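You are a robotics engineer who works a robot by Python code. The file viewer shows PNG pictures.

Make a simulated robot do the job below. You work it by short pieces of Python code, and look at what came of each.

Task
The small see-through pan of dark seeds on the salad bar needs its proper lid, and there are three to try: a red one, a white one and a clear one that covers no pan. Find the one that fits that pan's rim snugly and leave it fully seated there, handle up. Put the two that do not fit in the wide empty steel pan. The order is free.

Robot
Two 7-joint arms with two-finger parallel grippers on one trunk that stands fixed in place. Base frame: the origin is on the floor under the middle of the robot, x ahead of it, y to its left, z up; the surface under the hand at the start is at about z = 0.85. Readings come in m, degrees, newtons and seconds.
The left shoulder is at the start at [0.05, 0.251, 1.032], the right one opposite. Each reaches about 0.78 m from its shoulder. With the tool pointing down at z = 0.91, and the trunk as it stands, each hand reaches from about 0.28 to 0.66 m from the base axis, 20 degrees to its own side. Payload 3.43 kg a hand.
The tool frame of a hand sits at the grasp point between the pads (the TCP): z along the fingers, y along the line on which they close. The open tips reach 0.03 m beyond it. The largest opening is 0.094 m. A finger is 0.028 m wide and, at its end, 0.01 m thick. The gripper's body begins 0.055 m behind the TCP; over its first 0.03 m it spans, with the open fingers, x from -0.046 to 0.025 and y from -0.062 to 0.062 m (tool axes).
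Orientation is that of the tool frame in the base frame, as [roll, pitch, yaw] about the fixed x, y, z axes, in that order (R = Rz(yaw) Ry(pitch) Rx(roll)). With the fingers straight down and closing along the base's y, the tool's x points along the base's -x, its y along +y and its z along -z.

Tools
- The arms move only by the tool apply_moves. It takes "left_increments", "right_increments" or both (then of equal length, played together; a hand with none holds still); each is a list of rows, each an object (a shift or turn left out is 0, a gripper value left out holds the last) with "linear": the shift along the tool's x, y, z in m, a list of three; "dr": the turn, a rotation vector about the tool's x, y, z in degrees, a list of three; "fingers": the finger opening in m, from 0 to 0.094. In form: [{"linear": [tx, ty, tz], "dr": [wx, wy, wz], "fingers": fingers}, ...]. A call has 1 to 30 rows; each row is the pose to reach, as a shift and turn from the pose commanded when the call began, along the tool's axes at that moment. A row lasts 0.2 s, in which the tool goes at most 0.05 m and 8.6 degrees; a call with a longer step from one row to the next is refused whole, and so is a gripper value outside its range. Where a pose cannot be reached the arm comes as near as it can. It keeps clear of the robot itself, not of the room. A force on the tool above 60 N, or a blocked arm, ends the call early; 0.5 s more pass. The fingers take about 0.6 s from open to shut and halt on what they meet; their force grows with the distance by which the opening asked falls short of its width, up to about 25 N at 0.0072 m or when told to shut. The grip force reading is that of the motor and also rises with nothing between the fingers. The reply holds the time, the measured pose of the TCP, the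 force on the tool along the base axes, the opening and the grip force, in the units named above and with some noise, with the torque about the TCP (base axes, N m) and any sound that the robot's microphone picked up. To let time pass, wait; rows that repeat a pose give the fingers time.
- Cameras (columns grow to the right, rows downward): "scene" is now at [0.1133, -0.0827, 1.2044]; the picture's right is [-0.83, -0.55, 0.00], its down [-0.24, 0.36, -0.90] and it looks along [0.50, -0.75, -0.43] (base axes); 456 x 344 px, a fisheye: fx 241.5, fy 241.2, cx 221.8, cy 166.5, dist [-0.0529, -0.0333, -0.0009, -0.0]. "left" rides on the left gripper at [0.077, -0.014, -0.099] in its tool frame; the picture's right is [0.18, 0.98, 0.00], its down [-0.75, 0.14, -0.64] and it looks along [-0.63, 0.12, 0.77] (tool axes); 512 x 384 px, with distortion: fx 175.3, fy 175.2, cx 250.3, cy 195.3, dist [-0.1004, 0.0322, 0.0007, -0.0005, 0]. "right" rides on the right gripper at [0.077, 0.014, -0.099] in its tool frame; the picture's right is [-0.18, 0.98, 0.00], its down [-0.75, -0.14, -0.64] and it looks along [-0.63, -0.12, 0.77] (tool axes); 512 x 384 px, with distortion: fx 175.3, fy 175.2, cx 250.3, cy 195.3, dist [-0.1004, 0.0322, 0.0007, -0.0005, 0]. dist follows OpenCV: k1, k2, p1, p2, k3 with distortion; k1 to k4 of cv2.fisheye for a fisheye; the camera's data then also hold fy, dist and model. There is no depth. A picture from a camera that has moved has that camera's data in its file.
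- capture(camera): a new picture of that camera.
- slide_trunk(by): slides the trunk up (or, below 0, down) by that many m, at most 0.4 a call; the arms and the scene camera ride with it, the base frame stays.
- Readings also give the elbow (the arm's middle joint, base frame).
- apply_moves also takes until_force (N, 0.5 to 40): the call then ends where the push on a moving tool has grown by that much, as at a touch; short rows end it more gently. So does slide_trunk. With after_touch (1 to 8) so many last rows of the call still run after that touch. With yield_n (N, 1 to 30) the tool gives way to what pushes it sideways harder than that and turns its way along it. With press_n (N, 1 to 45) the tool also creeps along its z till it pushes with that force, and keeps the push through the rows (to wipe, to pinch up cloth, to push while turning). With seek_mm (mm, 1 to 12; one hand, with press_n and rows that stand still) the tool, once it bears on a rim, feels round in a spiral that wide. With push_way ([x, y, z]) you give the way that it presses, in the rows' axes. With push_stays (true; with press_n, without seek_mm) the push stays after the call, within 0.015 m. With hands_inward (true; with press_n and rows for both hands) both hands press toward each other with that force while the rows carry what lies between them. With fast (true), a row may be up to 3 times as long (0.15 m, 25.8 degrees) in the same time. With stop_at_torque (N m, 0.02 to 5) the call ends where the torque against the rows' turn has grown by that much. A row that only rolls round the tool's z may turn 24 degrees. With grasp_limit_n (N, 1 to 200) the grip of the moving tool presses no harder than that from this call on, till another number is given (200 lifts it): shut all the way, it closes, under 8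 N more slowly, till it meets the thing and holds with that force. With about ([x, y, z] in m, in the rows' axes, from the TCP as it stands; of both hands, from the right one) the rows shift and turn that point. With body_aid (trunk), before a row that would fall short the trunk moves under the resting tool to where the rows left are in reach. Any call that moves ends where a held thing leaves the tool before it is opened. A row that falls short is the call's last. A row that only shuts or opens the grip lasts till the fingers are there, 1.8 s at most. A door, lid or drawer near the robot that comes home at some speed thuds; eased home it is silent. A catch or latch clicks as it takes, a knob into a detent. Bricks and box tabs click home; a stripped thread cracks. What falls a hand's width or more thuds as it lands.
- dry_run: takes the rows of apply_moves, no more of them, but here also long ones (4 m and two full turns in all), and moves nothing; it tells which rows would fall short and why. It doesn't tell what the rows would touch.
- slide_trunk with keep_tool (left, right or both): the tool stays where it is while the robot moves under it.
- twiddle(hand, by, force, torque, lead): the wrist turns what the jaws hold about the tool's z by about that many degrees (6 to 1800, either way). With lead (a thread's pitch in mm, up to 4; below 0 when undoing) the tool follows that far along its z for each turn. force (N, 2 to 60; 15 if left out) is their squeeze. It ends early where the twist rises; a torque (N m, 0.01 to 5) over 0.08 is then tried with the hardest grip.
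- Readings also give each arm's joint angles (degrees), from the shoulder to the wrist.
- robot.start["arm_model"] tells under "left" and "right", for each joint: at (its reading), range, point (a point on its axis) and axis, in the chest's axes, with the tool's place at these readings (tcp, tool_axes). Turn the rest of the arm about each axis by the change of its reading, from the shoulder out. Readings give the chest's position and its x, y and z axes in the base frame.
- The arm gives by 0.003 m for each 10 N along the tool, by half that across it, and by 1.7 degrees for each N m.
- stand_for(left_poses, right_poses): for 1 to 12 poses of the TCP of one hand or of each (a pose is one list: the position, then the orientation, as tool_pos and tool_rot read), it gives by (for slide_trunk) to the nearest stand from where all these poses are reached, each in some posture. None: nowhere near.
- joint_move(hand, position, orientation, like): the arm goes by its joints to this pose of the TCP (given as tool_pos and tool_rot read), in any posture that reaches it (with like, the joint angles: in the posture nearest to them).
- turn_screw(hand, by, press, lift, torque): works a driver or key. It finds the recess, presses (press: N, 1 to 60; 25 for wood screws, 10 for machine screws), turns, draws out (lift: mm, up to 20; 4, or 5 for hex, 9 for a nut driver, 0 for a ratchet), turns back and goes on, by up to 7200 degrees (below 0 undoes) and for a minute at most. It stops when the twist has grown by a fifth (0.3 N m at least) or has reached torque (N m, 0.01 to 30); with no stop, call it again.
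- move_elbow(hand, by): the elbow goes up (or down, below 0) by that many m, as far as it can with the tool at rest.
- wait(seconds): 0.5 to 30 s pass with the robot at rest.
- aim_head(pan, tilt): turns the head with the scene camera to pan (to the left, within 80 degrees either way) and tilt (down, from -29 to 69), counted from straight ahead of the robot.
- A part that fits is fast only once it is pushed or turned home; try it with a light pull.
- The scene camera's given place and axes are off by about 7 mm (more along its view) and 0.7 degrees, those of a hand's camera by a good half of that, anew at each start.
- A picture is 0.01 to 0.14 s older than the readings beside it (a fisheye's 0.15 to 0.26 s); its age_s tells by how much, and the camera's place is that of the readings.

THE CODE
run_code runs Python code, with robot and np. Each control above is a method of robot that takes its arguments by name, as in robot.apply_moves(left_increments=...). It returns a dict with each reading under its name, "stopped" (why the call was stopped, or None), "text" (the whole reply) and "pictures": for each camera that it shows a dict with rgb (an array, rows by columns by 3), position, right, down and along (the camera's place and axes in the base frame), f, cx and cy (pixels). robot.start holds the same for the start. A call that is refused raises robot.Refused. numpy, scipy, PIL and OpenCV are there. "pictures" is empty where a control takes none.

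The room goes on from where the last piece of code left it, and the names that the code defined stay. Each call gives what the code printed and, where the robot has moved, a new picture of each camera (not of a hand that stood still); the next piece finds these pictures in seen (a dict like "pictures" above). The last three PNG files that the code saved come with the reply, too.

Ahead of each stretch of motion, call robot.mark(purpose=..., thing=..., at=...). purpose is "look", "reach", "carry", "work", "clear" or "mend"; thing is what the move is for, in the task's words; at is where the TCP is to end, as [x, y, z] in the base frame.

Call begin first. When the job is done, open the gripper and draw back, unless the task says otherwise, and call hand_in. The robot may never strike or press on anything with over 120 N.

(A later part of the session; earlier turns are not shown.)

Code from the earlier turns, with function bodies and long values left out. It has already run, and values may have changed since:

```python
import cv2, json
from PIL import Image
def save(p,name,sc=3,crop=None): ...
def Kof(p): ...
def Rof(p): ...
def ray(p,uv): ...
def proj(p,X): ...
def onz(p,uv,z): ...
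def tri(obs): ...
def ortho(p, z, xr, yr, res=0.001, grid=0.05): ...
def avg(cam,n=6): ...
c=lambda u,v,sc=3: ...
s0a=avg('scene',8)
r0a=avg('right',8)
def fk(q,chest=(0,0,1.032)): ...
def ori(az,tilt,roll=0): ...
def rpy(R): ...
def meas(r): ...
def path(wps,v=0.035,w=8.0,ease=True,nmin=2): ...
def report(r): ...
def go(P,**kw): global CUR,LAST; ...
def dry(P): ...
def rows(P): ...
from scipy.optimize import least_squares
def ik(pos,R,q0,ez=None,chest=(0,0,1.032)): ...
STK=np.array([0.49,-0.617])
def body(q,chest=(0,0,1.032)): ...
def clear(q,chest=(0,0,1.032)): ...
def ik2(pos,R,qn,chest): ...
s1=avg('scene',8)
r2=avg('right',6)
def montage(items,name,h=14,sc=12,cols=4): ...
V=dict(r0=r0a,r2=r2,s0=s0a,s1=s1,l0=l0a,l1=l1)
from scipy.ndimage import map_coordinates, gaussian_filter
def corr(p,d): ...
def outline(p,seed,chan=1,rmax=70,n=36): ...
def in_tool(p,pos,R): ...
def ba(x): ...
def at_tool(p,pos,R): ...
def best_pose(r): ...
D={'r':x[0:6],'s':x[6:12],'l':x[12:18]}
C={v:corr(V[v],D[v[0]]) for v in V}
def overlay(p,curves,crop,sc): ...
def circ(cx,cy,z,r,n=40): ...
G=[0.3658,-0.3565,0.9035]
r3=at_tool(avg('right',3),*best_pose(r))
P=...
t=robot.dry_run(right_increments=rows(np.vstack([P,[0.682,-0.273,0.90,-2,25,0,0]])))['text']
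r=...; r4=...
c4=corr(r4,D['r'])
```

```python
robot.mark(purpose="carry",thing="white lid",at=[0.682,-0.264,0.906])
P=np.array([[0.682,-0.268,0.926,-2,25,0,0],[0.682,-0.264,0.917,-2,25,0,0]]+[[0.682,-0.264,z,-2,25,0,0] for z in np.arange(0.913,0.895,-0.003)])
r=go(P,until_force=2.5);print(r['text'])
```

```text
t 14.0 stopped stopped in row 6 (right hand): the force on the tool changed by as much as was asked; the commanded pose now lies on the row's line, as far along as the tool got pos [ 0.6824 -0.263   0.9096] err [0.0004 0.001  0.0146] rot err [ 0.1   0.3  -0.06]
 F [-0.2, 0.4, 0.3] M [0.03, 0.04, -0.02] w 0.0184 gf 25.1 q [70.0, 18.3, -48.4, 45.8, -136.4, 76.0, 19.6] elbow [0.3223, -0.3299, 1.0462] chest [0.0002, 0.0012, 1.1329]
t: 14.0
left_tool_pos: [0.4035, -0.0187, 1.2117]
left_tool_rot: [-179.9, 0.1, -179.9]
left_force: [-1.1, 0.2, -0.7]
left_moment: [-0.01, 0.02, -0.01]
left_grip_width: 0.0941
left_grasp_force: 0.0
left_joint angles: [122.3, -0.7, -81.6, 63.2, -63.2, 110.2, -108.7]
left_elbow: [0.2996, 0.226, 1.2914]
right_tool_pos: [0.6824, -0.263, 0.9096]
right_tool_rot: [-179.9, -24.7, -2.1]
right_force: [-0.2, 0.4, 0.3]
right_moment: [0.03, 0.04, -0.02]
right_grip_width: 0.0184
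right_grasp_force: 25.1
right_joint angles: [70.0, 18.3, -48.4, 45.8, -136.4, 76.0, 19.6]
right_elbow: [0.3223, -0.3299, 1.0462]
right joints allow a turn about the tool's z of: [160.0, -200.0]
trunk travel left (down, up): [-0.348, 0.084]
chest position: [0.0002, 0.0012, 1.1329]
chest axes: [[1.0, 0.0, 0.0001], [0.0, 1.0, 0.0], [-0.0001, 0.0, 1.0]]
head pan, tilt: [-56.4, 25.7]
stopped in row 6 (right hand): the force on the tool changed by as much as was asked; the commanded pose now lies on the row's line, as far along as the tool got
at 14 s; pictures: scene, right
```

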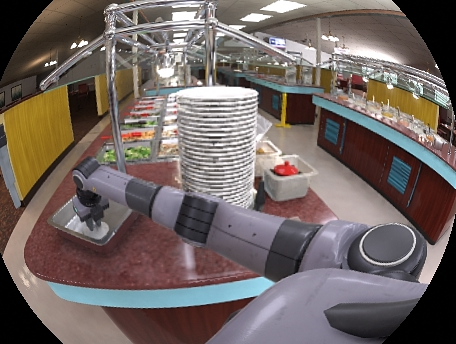

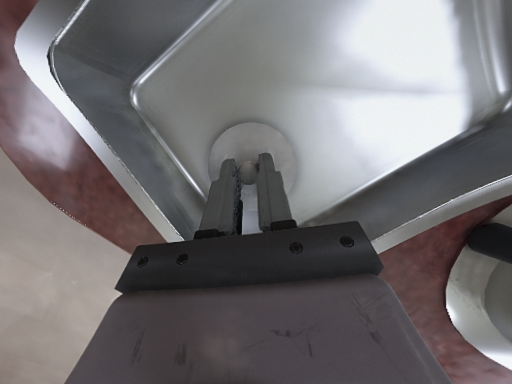

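```python
CUR=np.array([0.682,-0.264,0.9092,-2,25,0,0])
save(s1,'a.png',14,(250,135,325,205))
rk=tri([(C['s0'],(235+491/9-.5,80+487/9-.5)),(C['s1'],c(860,485))]);print(rk)
print(onz(C['s1'],[c(860,485)],0.965),onz(C['s1'],[c(860,485)],0.955),onz(C['r0'],[c(0,500)],0.965),onz(C['r0'],[c(0,500)],0.955))
Image.fromarray(np.hstack([ortho(C[v],0.94,(0.18,0.55),(-1.0,-0.65),0.0007) for v in ['s0','s1','r0']])).save('b.png')
def hand_clear(s,extra=[]):
    R=ori(*s[3:6]);p=s[:3];B=[]
    for l,r_ in [((0,0.03,0.03),0.015),((0,-0.03,0.03),0.015),((0.077,0.014,-0.105),0.03),((0,0,-0.19),0.045),((0.025,0.062,-0.07),0.005),((0.025,-0.062,-0.07),0.005),((-0.025,0.062,-0.09),0.005),((-0.025,-0.062,-0.09),0.005)]+extra: B.append(np.linalg.norm((p+R@l)[:2]-STK)-0.118-r_)
    return min(B)
# stack from its top plate and ring
Q=onz(C['r2'],[c(976,0),c(995,140),c(1070,275),c(1200,367),c(1320,388),c(1450,368)],0.847)
f=least_squares(lambda a:np.hypot(Q[:,0]-a[0],Q[:,1]-a[1])-a[2],[0.49,-0.6,0.14]).x;print('ring',f)
STK=f[:2]
print([abs(np.cross(d[:2]/np.linalg.norm(d[:2]),STK-C['s1']['position'][:2])) for d in ray(C['s1'],[c(526,283),c(777,277),c(540,470),c(768,470)])])
WP=[[0.665,-0.265,0.96,-2,25,0,0.04],[0.57,-0.285,1.01,-6,25,0,0.04],[0.40,-0.36,1.03,-20,23,0,0.04],[0.295,-0.47,1.04,-40,22,0,0.04],[0.255,-0.62,1.045,-58,26,0,0.04],[0.315,-0.79,1.04,-60,32,0,0.04]]
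P=path(WP,v=0.042);print(len(P),np.array([hand_clear(s) for s in P]).round(3));dry(P)
```

```text
(array([ 0.3463, -0.8127,  0.9597]), [array([0.2, 0. ]), array([-0.2, -0. ])])
[[ 0.3422 -0.8013  0.965 ]] [[ 0.3489 -0.8231  0.955 ]] [[ 0.3471 -0.8009  0.965 ]] [[ 0.3496 -0.8188  0.955 ]]
ring [ 0.5017 -0.6265  0.1515]
[np.float64(0.11526705591653885), np.float64(0.1127430775689153), np.float64(0.11229126212696022), np.float64(0.11321335213100547)]
22 [0.2   0.195 0.183 0.17  0.157 0.142 0.13  0.124 0.11  0.098 0.089 0.084 0.08  0.081 0.087 0.083 0.077 0.069 0.063 0.06  0.06  0.06 ]
every row is in reach
at 14 s; pictures: scene, a.png, b.png
```

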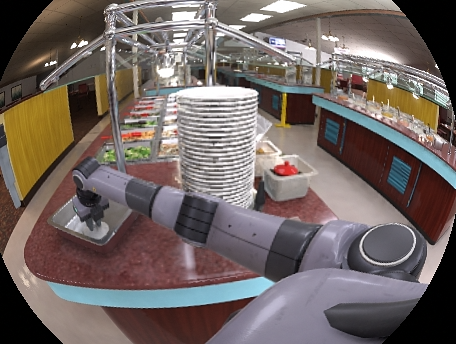

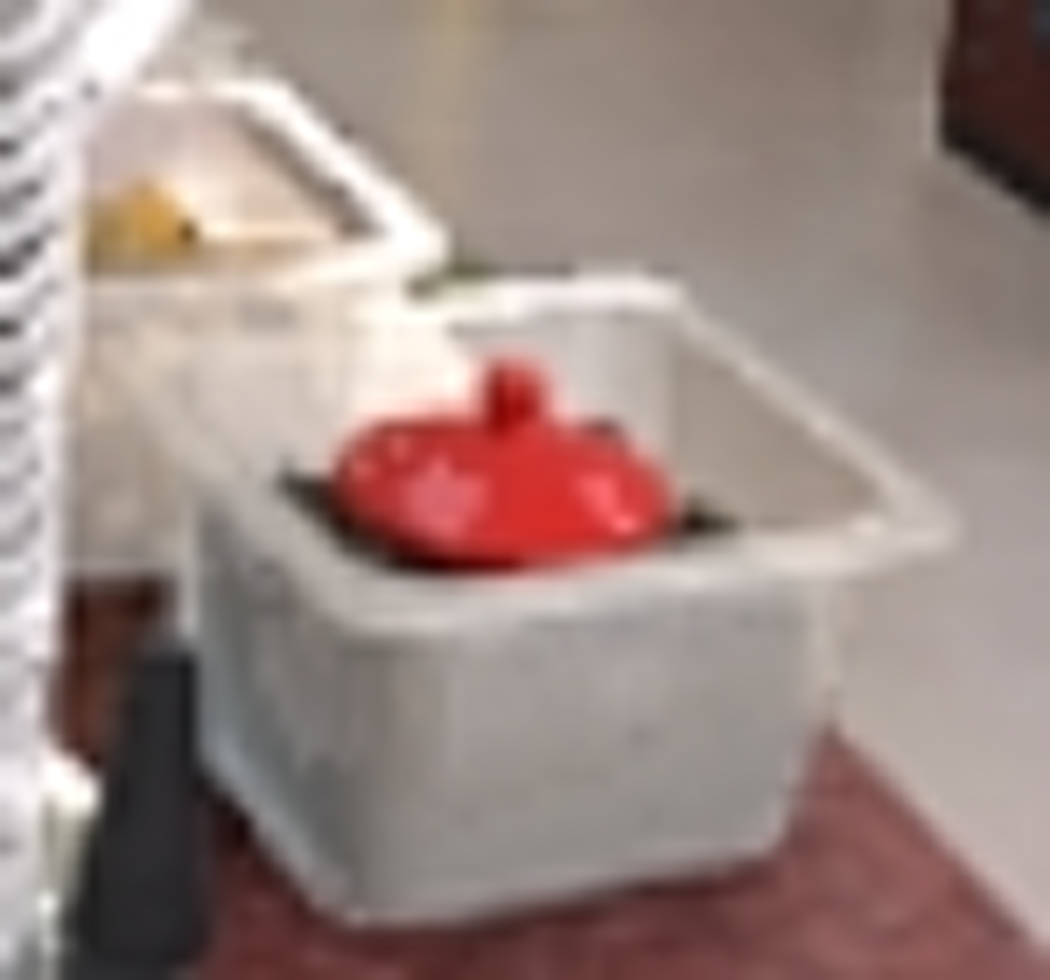

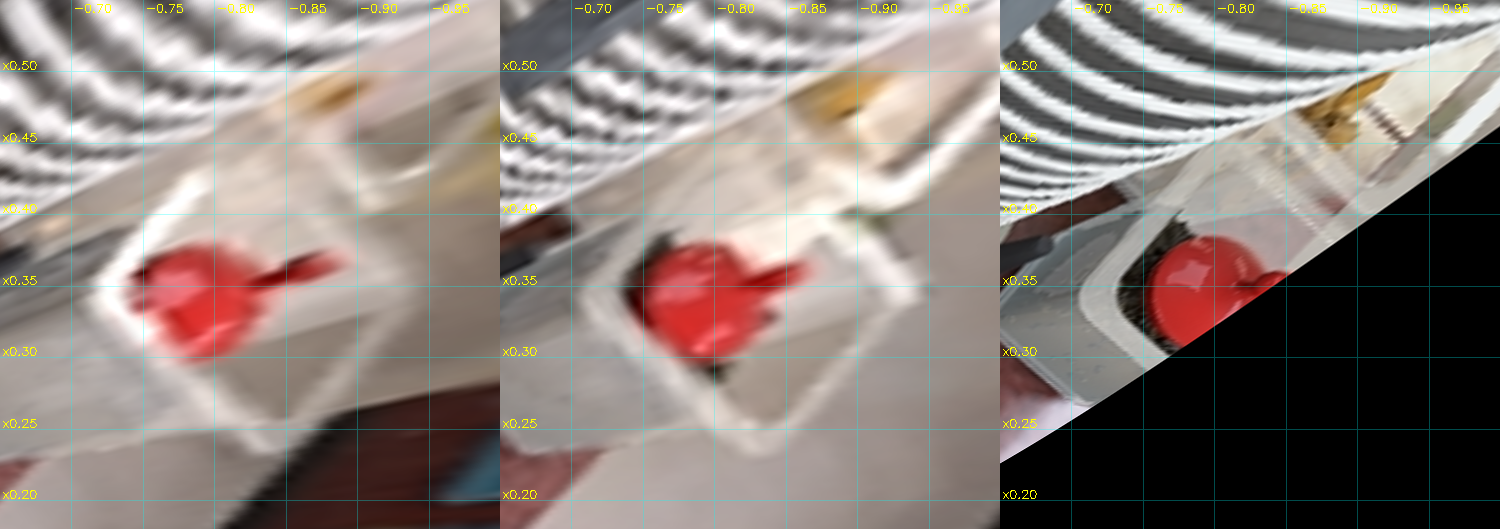

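```python
robot.mark(purpose="clear",thing="white lid",at=[0.655,-0.266,0.975])
P=np.vstack([[0.682,-0.264,0.9092,-2,25,0,0.045],[0.680,-0.264,0.921,-2,25,0,0.045],[0.672,-0.264,0.948,-2,25,0,0.045],[0.655,-0.266,0.975,-2,25,0,0.045]])
r=go(P);rW=at_tool(r['pictures']['right'],*best_pose(r)) if 'right' in r['pictures'] else None
robot.mark(purpose="reach",thing="red lid",at=[0.341,-0.802,0.977])
WP=[[0.57,-0.285,1.015,-6,25,0,0.045],[0.40,-0.36,1.03,-20,23,0,0.045],[0.295,-0.47,1.04,-40,22,0,0.045],[0.262,-0.62,1.045,-58,26,0,0.045],[0.316,-0.785,1.035,-57,32,0,0.045]]
P=path(WP,v=0.04)
t=robot.dry_run(right_increments=rows(P))['text'];print(t,min(hand_clear(s) for s in P))
if 'every row' in t and r['stopped'] is None:
    r=go(P)
    r5=at_tool(avg('right',6),*best_pose(r));s5=avg('scene',6);save(r5,'a.png',3);save(s5,'b.png',3)
```

```text
t 15.5 stopped None pos [ 0.6562 -0.2662  0.9739] err [ 0.0012 -0.0002 -0.0011] rot err [ 0.1   0.2  -0.06]
 F [0.2, 0.1, 0.7] M [-0.02, 0.01, 0.0] w 0.0459 gf 0.0 q [72.0, 24.1, -47.3, 60.4, -134.1, 87.2, 24.5] elbow [0.3152, -0.3614, 1.0586] chest [0.0003, 0.0013, 1.1329]
every row is in reach 0.055971326013482266
t 20.3 stopped None pos [ 0.316  -0.7859  1.0338] err [ 0.     -0.0009 -0.0012] rot err [ 0.31 -0.11 -0.04]
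 F [0.5, 0.6, 0.5] M [-0.02, -0.02, -0.03] w 0.0459 gf 0.0 q [53.3, 102.0, -51.3, 70.3, -99.7, 66.8, 30.8] elbow [0.0194, -0.5439, 1.1677] chest [0.0, 0.0012, 1.1305]
at 20 s; pictures: scene, right, a.png, b.png
```

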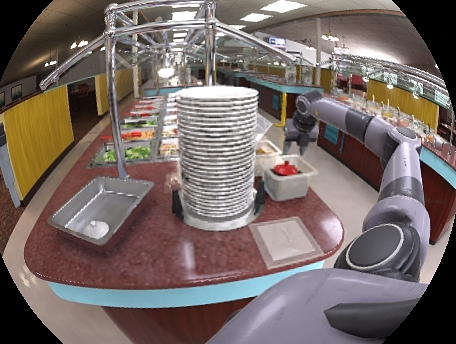

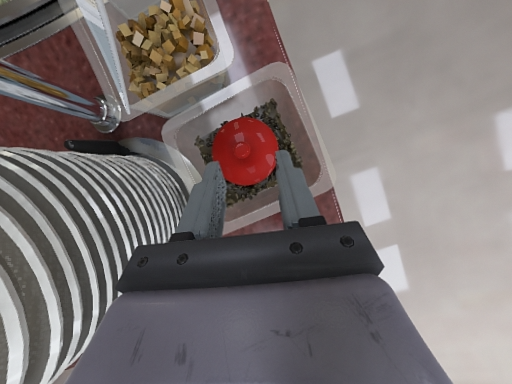

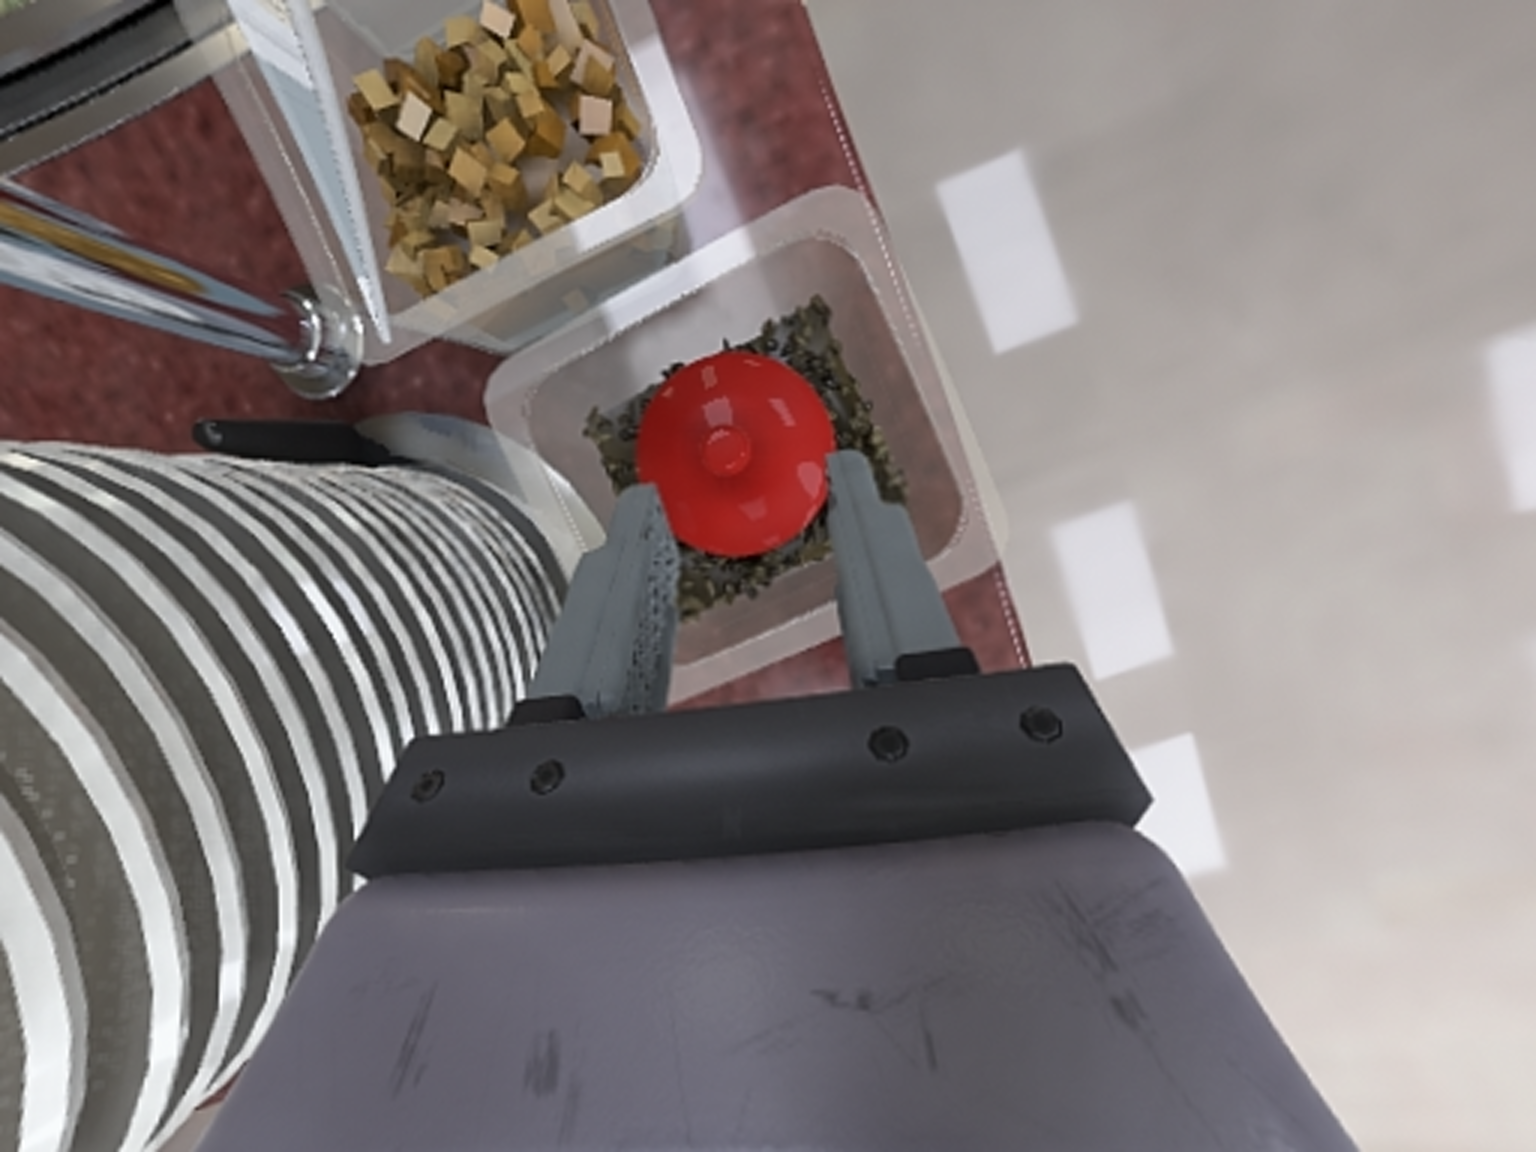

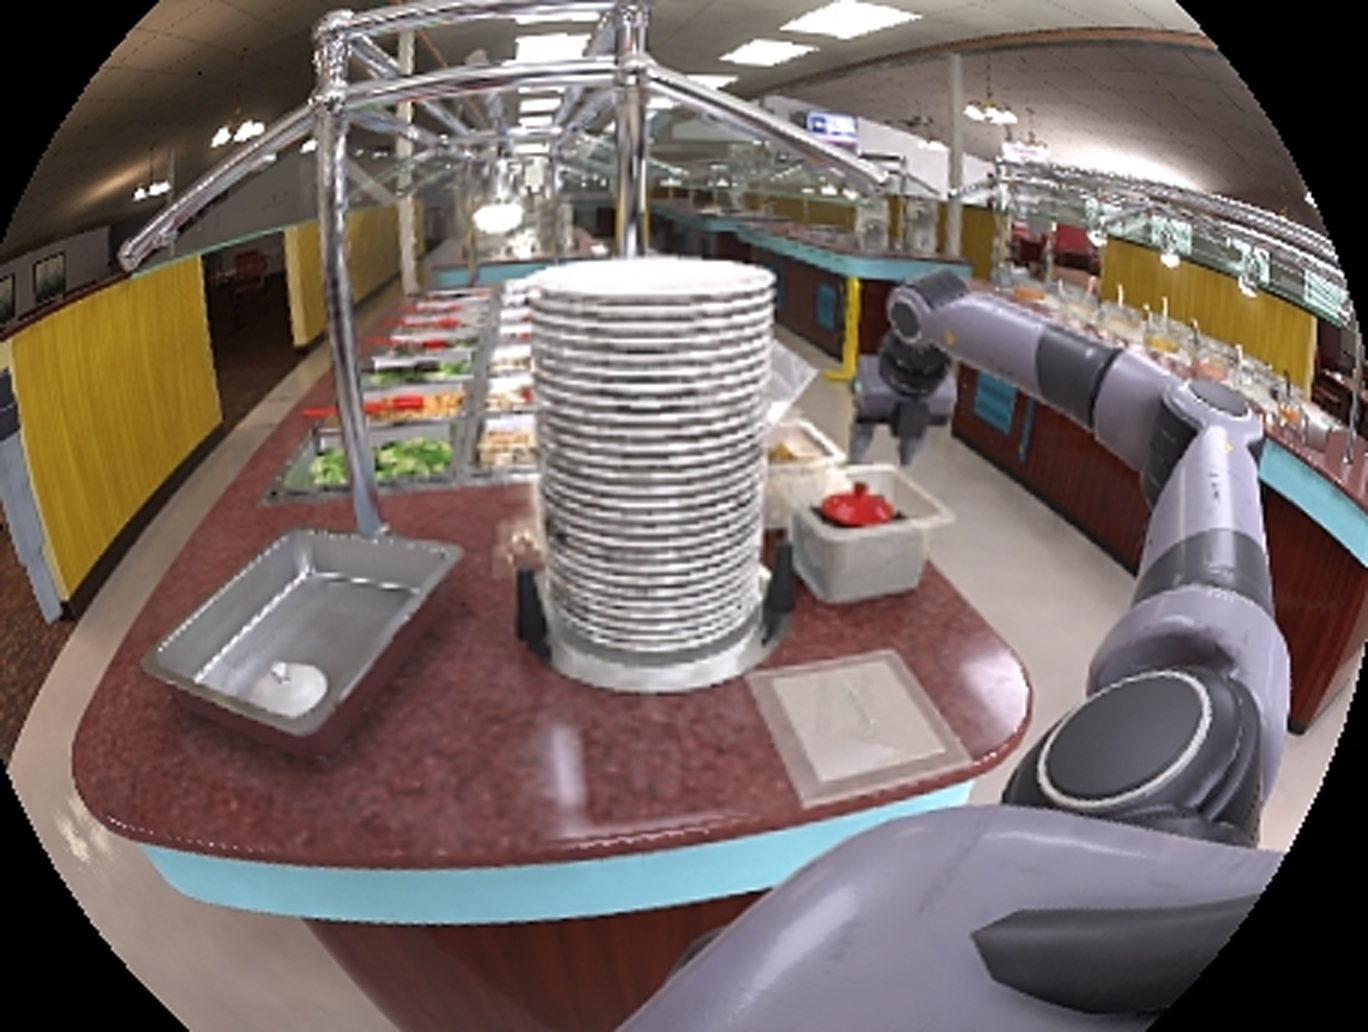

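```python
V['r5']=r5;C['r5']=corr(r5,D['r'])
montage([(r5,c(725,452),'r5'),(s1,(286.3,161.3),'s1'),(s0a,(289.0,133.5),'s0')],'a.png',h=14,sc=16,cols=3)
rk=tri([(C['s0'],(289.0,133.5)),(C['s1'],(286.3,161.3)),(C['r5'],c(725,452))]);print(rk)
k=rk[0]
cv=[(circ(k[0],k[1],k[2],0.009,24),(0,0,255)),(circ(k[0],k[1],k[2]-0.017,0.006,16),(0,255,255)),(circ(k[0],k[1],k[2]-0.032,0.044),(0,255,0))]
Image.fromarray(np.hstack([overlay(C['s0'],cv,(270,118,310,158),12),overlay(C['s1'],cv,(266,146,306,186),12),overlay(C['r5'],cv,(205,110,285,190),6),overlay(C['r0'],cv,(0,115,80,195),6)])).save('b.png')
Image.fromarray(ortho(C['r5'],0.942,(0.2,0.5),(-0.97,-0.67),0.0003,0.02)).save('c.png')
```

```text
(array([ 0.3459, -0.812 ,  0.9602]), [array([0.3, 0.1]), array([-0.1, -0. ]), array([-0.5, -0.1])])
at 20 s; pictures: a.png, b.png, c.png
```

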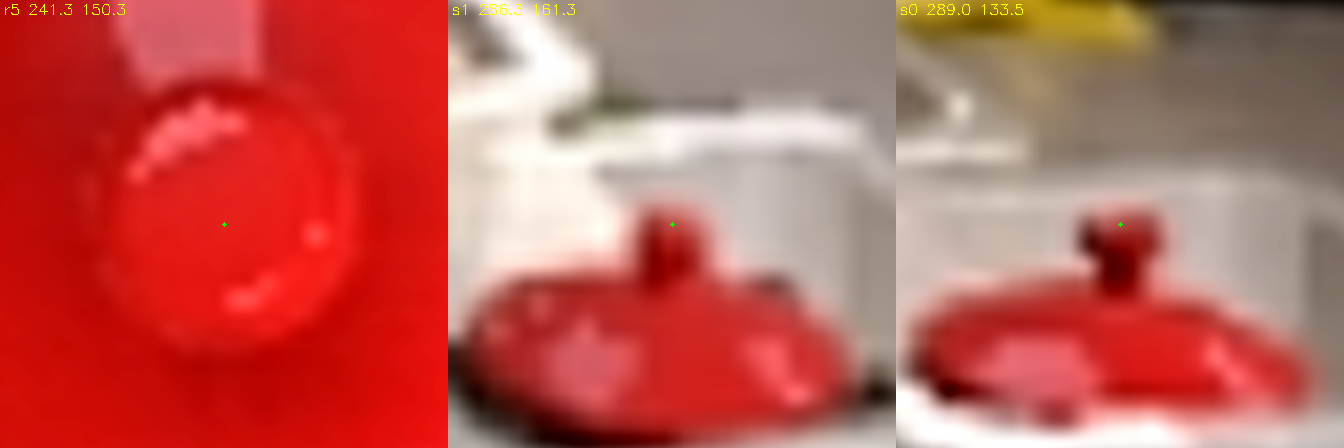

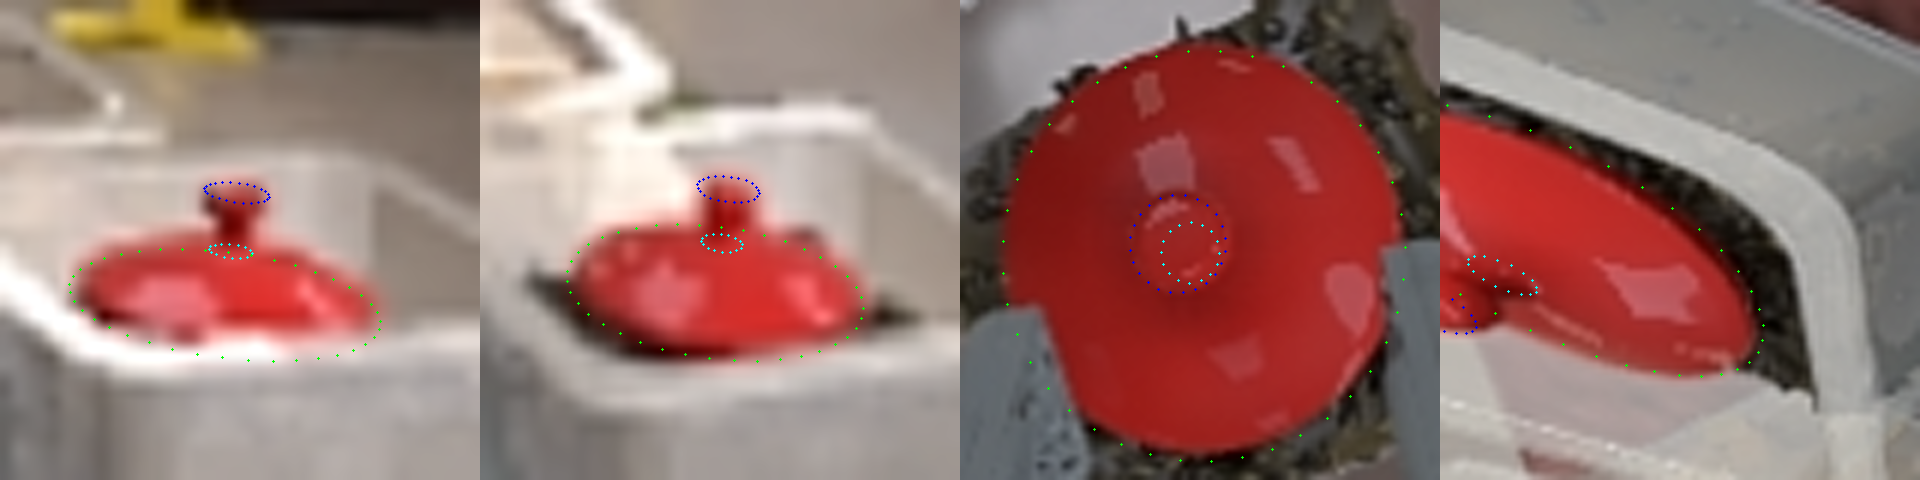

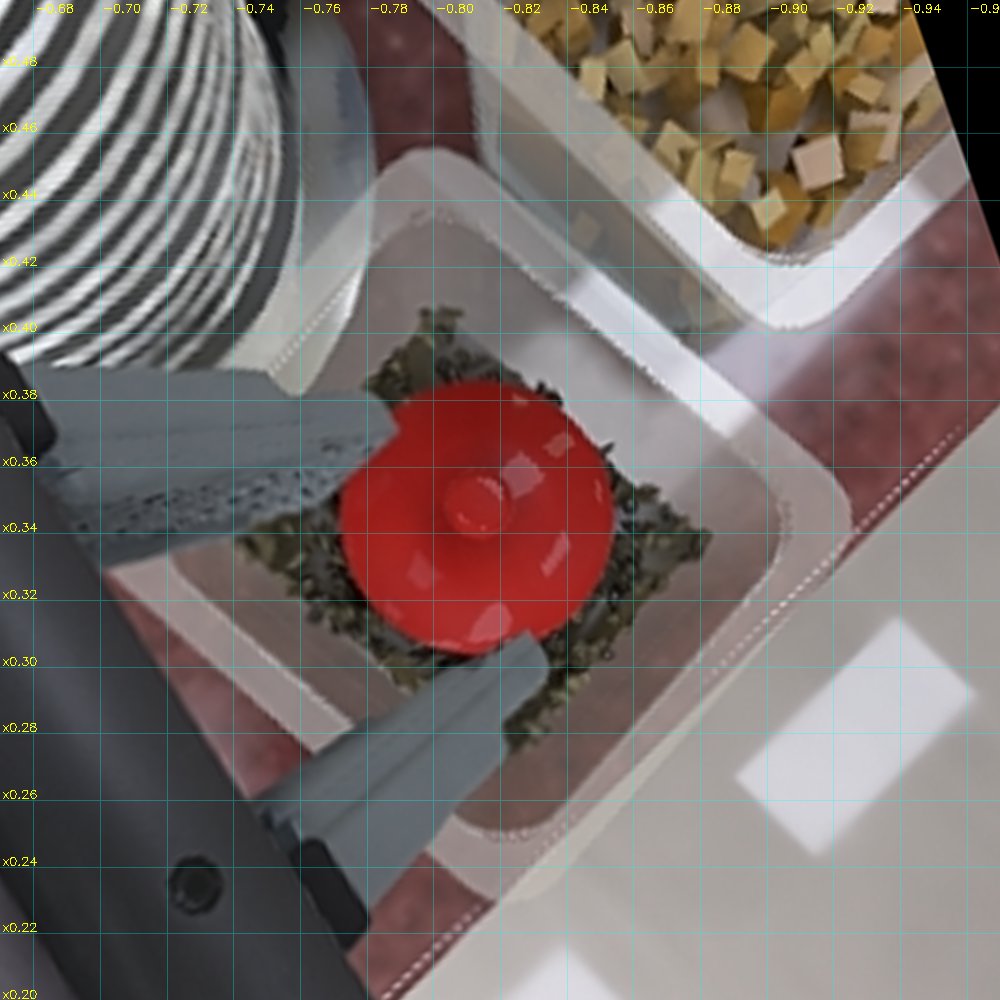

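```python
G=[0.340,-0.8035,0.9808]
P=path([G+[-57,32,0,0.036]],v=0.02)
P=np.vstack([P,[G+[-57,32,0,0.0]]])
t=robot.dry_run(right_increments=rows(P))['text'];print(t,min(hand_clear(s) for s in P))
if 'every row' in t:
    robot.mark(purpose="reach",thing="red lid",at=G)
    r=go(P)
    r6=at_tool(avg('right',6),*best_pose(r));save(r6,'a.png',4,(100,0,400,290))
```

```text
every row is in reach 0.0472332630911416
t 22.3 stopped None pos [ 0.3401 -0.804   0.9809] err [ 0.0001 -0.0005  0.0001] rot err [-0.1   0.34 -0.11]
 F [-0.5, -0.1, -0.1] M [-0.04, 0.0, 0.0] w 0.0184 gf 24.5 q [50.8, 94.2, -53.1, 61.2, -101.6, 60.8, 28.8] elbow [0.0497, -0.5492, 1.1444] chest [0.0, 0.0012, 1.1305]
at 22 s; pictures: scene, right, a.png
```

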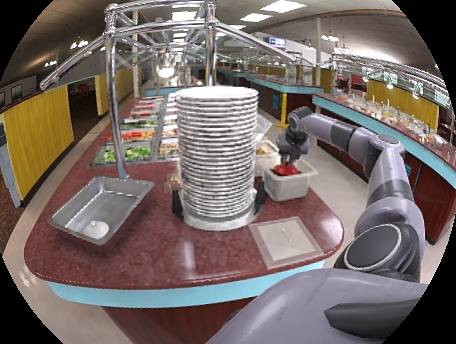

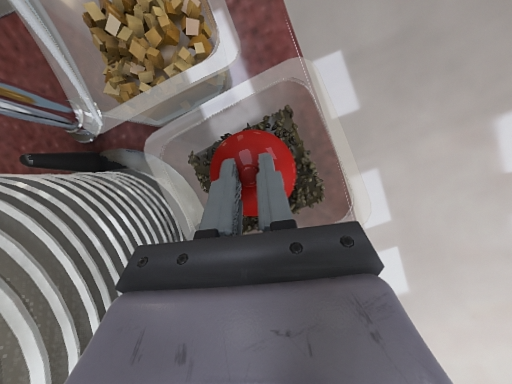

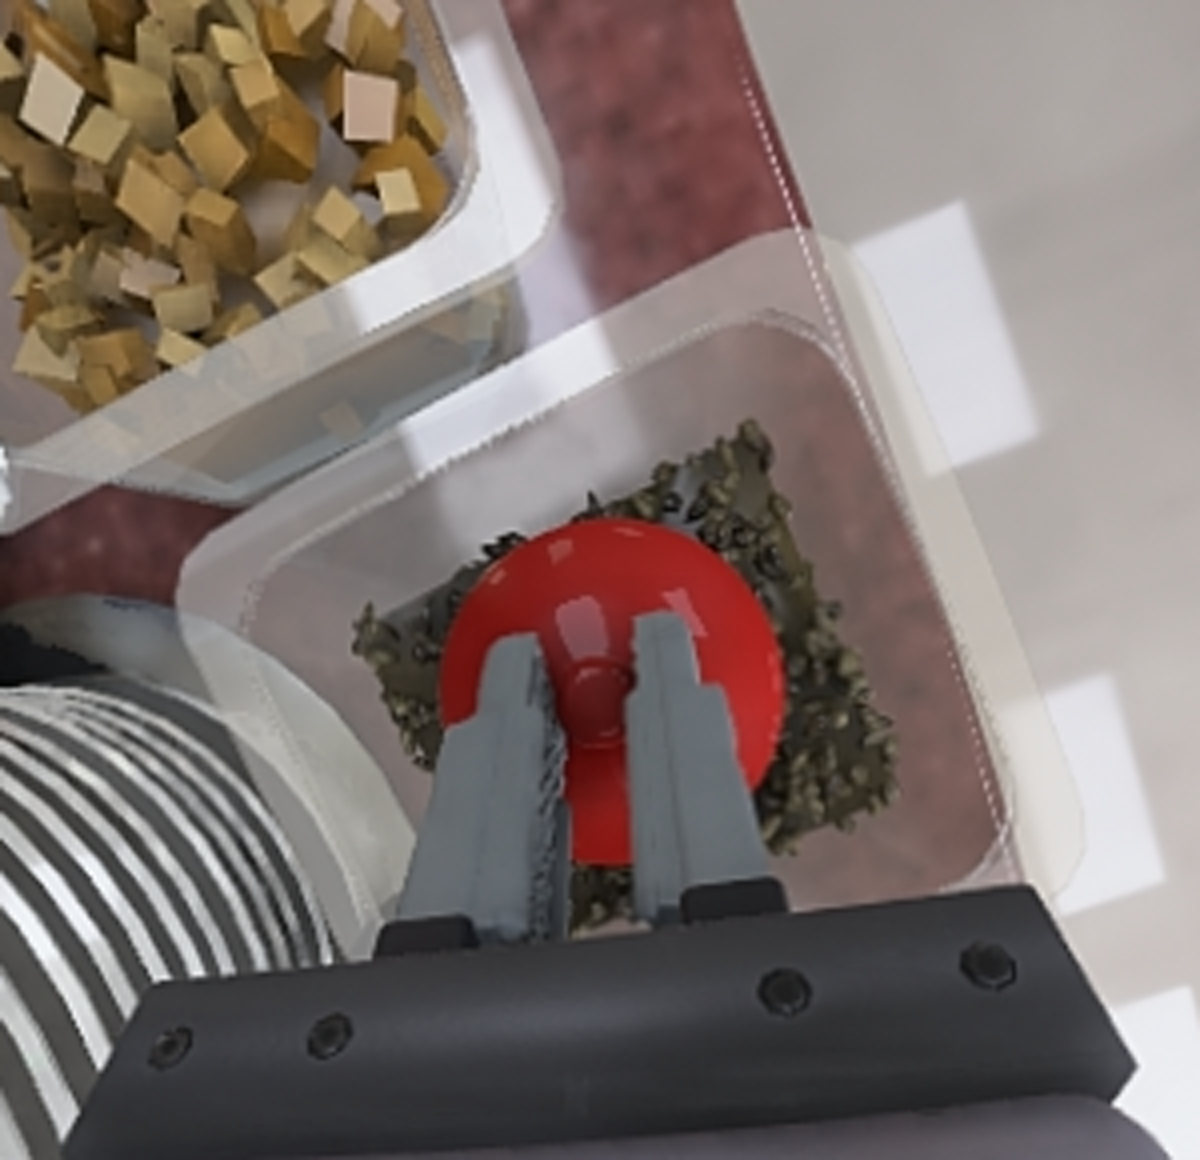

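```python
WP=[[0.333,-0.796,1.03,-57,32,0,0],[0.29,-0.725,1.052,-58,29,0,0],[0.258,-0.61,1.05,-56,26,0,0],[0.29,-0.47,1.04,-40,23,0,0],[0.40,-0.375,1.03,-20,25,0,0],[0.56,-0.345,1.015,-10,30,0,0],[0.68,-0.36,0.995,-10,32,0,0],[0.705,-0.365,0.93,-10,32,0,0]]
P=path(WP,v=0.037)
t=robot.dry_run(right_increments=rows(np.vstack([P,[0.705,-0.365,0.903,-10,32,0,0]])))['text']
print(len(P),t,np.array([hand_clear(s,[((-0.02,0,0.05),0.045)]) for s in P]).round(3))
if 'every row' in t:
    robot.mark(purpose="carry",thing="red lid",at=[0.705,-0.365,0.911])
    r=go(P)
    r7=at_tool(avg('right',3),*best_pose(r));s7=avg('scene',4);save(r7,'a.png',2);save(s7,'b.png',7,(30,130,200,270))
```

```text
27 every row is in reach [0.048 0.049 0.05  0.05  0.053 0.061 0.072 0.079 0.082 0.086 0.085 0.087 0.089 0.091 0.093 0.096 0.099 0.097 0.097 0.1   0.105 0.108 0.11  0.116 0.121 0.123
 0.123]
t 28.1 stopped None pos [ 0.7058 -0.3652  0.9274] err [ 0.0008 -0.0002 -0.0026] rot err [-0.22  0.24 -0.26]
 F [0.0, 0.4, -0.2] M [0.0, 0.02, -0.03] w 0.0184 gf 25.9 q [74.3, 24.7, -52.3, 37.6, -132.7, 65.8, 17.7] elbow [0.3187, -0.3623, 1.0675] chest [-0.0005, 0.0008, 1.132]
at 28 s; pictures: scene, right, a.png, b.png
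```

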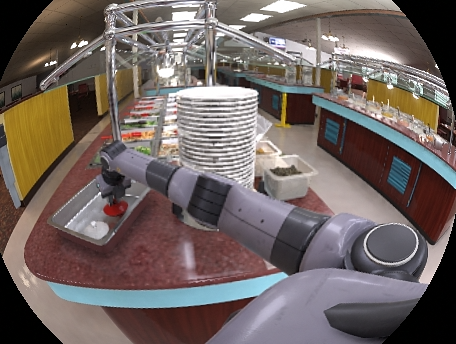

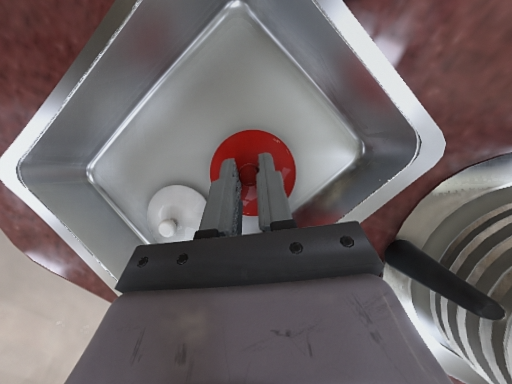

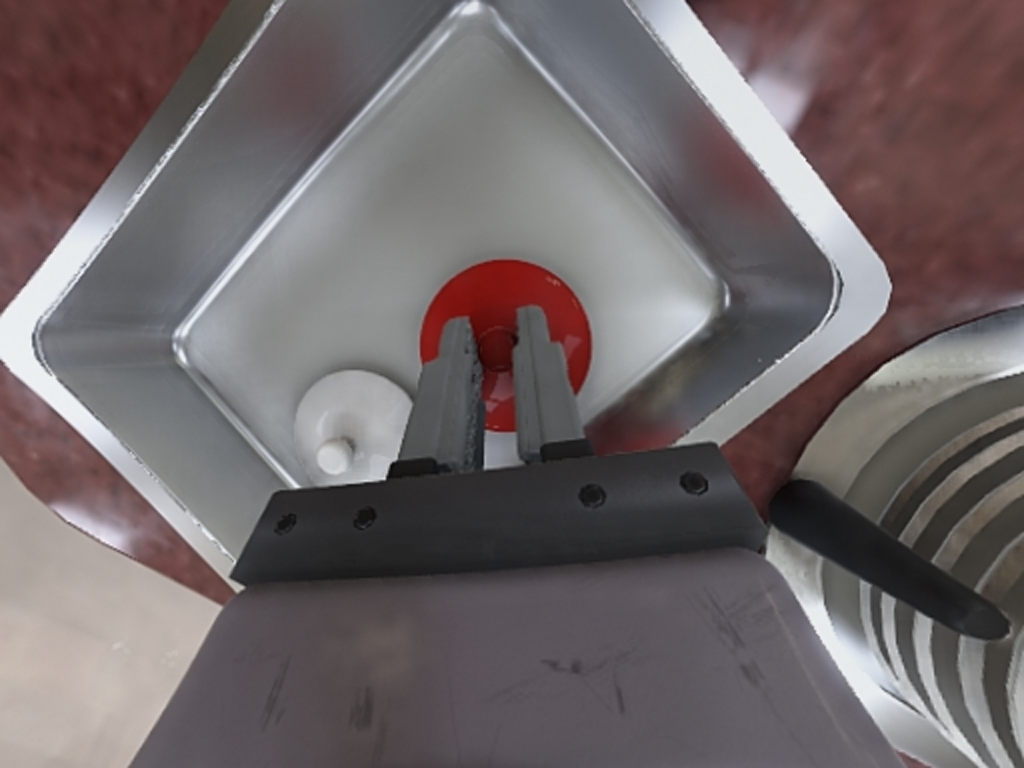

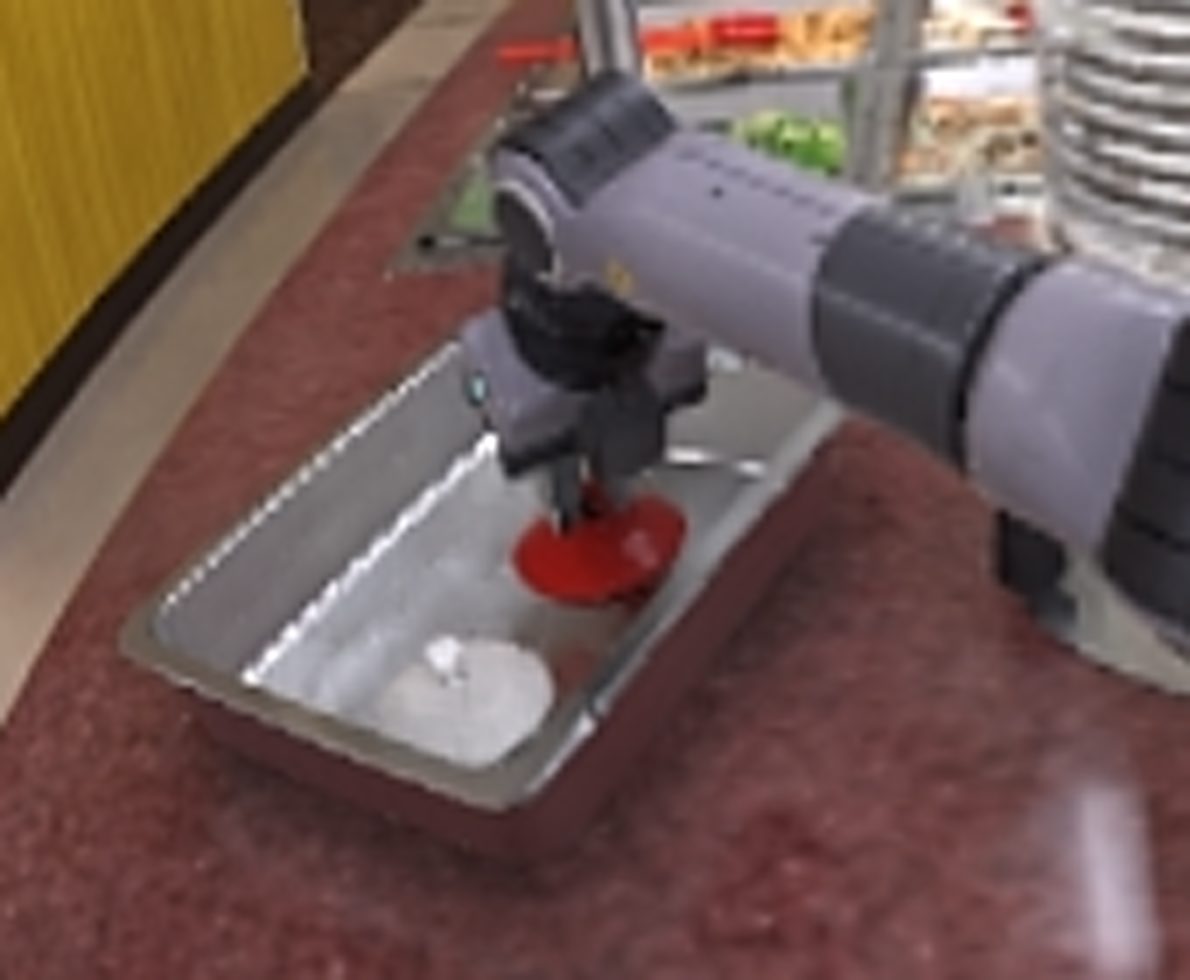

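```python
P=np.array([[0.706,-0.366,z,-10,32,0,0] for z in [0.924,0.919,0.916,0.913,0.910,0.907,0.904,0.901]])
r=go(P,until_force=2.5)
CUR=np.array([0.706,-0.366,r['right_tool_pos'][2],-10,32,0,0])
Image.fromarray(np.hstack([ortho(C[v],0.852,(0.09,0.39),(-0.72,-0.42),0.0005,0.05) for v in ['r0','r2','s1']])).save('a.png')
montage([(r0a,c(375,140),'r0'),(r2,c(1295,670),'r2'),(r3,(478,250),'r3')],'b.png',h=36,sc=8,cols=3)
```

```text
t 30.0 stopped stopped in row 7 (right hand): the force on the tool changed by as much as was asked; the commanded pose now lies on the row's line, as far along as the tool got pos [ 0.7061 -0.3676  0.9099] err [ 0.0001 -0.0016  0.0089] rot err [-0.23  0.14 -0.26]
 F [0.3, 0.7, -0.1] M [-0.04, 0.01, -0.02] w 0.0184 gf 24.6 q [72.9, 24.4, -52.6, 36.4, -132.7, 63.6, 17.5] elbow [0.3188, -0.3638, 1.0625] chest [-0.0006, 0.0008, 1.132]
at 30 s; pictures: scene, right, a.png, b.png
```

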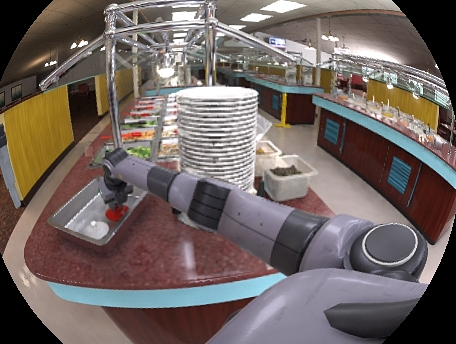

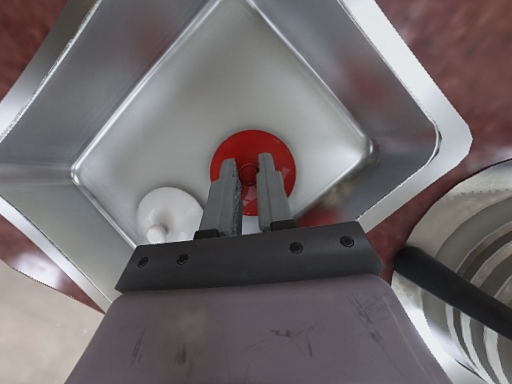

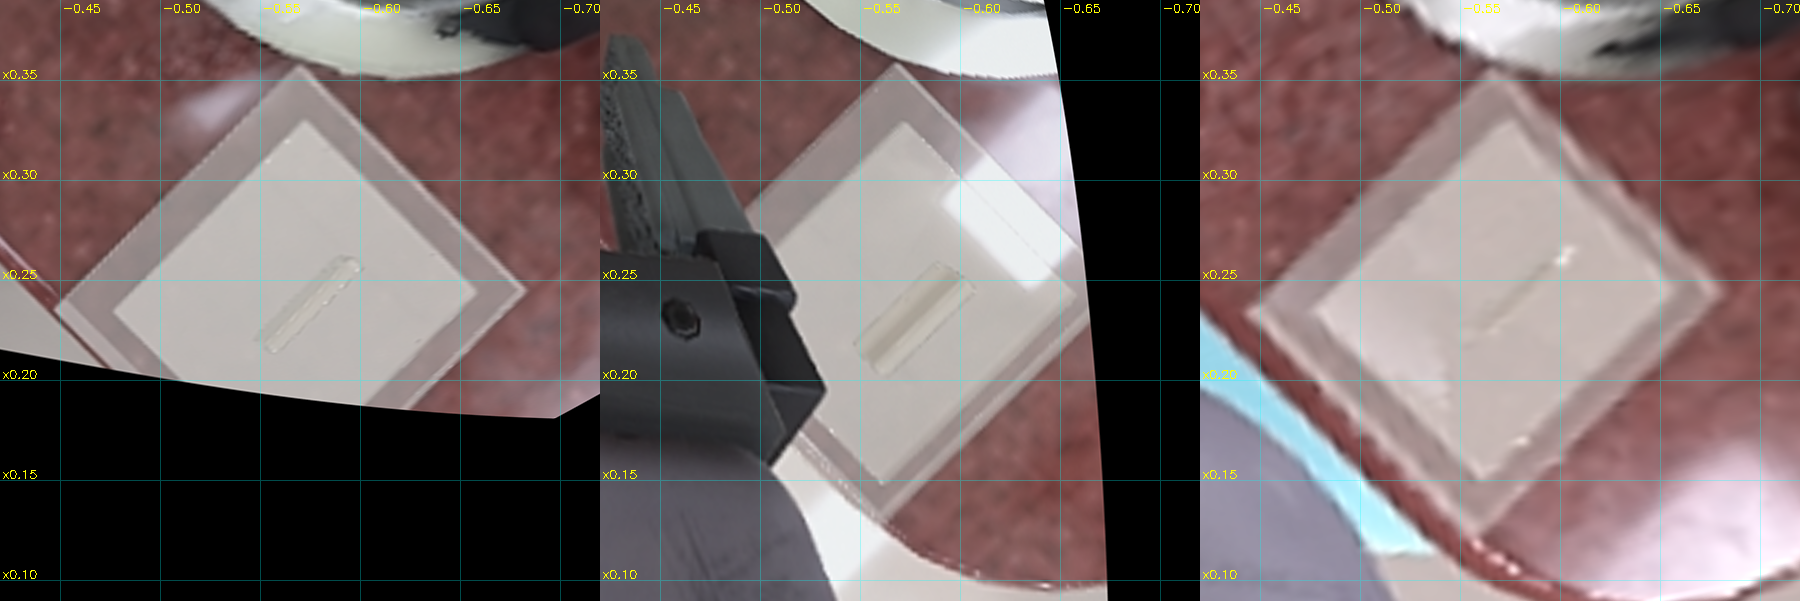

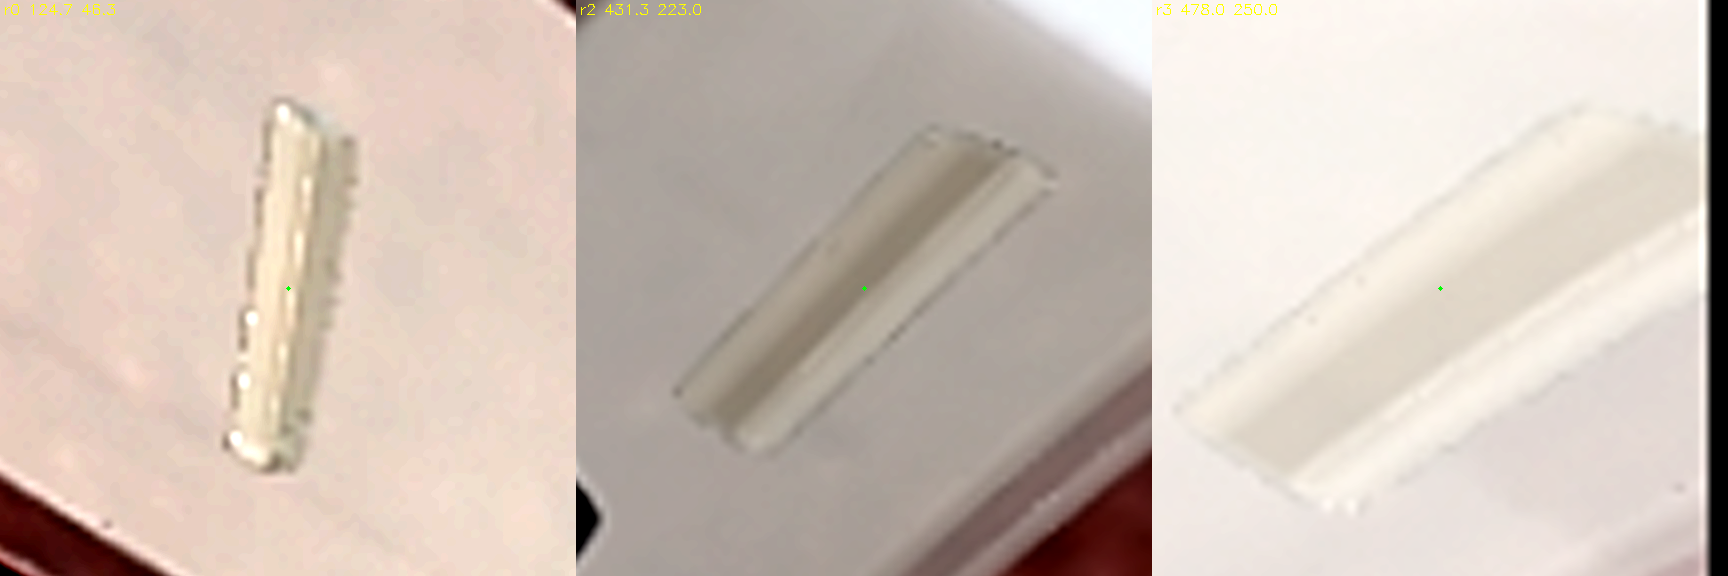

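```python
V['r6']=r6;C['r6']=corr(r6,D['r']);V['r3']=r3;C['r3']=corr(r3,D['r'])
def rect_view(p,cen,az,z,half=0.11,res=0.00033,enh=True):
    # picture up = direction az, picture left = az+90
    n=int(2*half/res);g=(n/2-np.arange(n))*res;a=np.radians(az);u=np.array([np.cos(a),np.sin(a)]);v=np.array([-u[1],u[0]])
    A,B=np.meshgrid(g,g,indexing='ij');XY=cen+A[...,None]*u+B[...,None]*v
    uv=proj(p,np.c_[XY.reshape(-1,2),np.full(n*n,z)]).astype(np.float32)
    im=cv2.remap(p['rgb'],uv[:,0].reshape(n,n),uv[:,1].reshape(n,n),cv2.INTER_CUBIC)
    for t in np.arange(-0.1,0.101,0.01):
        k=int(round(n/2-t/res));L=8 if abs(round(t*100))%5==0 else 3
        cv2.line(im,(n//2-L,k),(n//2+L,k),(0,255,255),1);cv2.line(im,(k,n//2-L),(k,n//2+L),(0,255,255),1)
    return im
def edge_pts(p,cen,az,z,side,off,span,win=0.004,step=0.004):
    # side 0: +u, 1: +v, 2: -u, 3: -v ; returns pixel places of the strongest edge near off
    a=np.radians(az+90*side);n=np.array([np.cos(a),np.sin(a)]);t=np.array([-n[1],n[0]]);out=[]
    im=p['rgb'].astype(float)
    for s in np.arange(span[0],span[1]+1e-9,step):
        os_=np.arange(off-win,off+win,0.0001);prof=0
        for ds in [-0.0015,0,0.0015]:
            X=np.c_[cen+os_[:,None]*n+(s+ds)*t,np.full(len(os_),z)];uv=proj(p,X)
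            prof=prof+np.stack([map_coordinates(im[...,k],[uv[:,1],uv[:,0]],order=1) for k in range(3)],1)
        g=np.linalg.norm(np.gradient(gaussian_filter(prof,(6,0),mode='nearest'),axis=0),axis=1);j=np.argmax(g)
        out.append(proj(p,np.r_[cen+os_[j]*n+s*t,z])[0])
    return np.array(out)
pc=np.array([0.343,-0.812]);paz=-39.4
Image.fromarray(np.hstack([rect_view(C[v],pc,paz,0.944) for v in ['r5','r6','r0']])).save('a.png')
lc=np.array([0.240,-0.567]);laz=-45
Image.fromarray(np.hstack([rect_view(C[v],lc,laz,0.851) for v in ['r0','r2','r3']])).save('b.png')
```

```text
at 30 s; pictures: a.png, b.png
```

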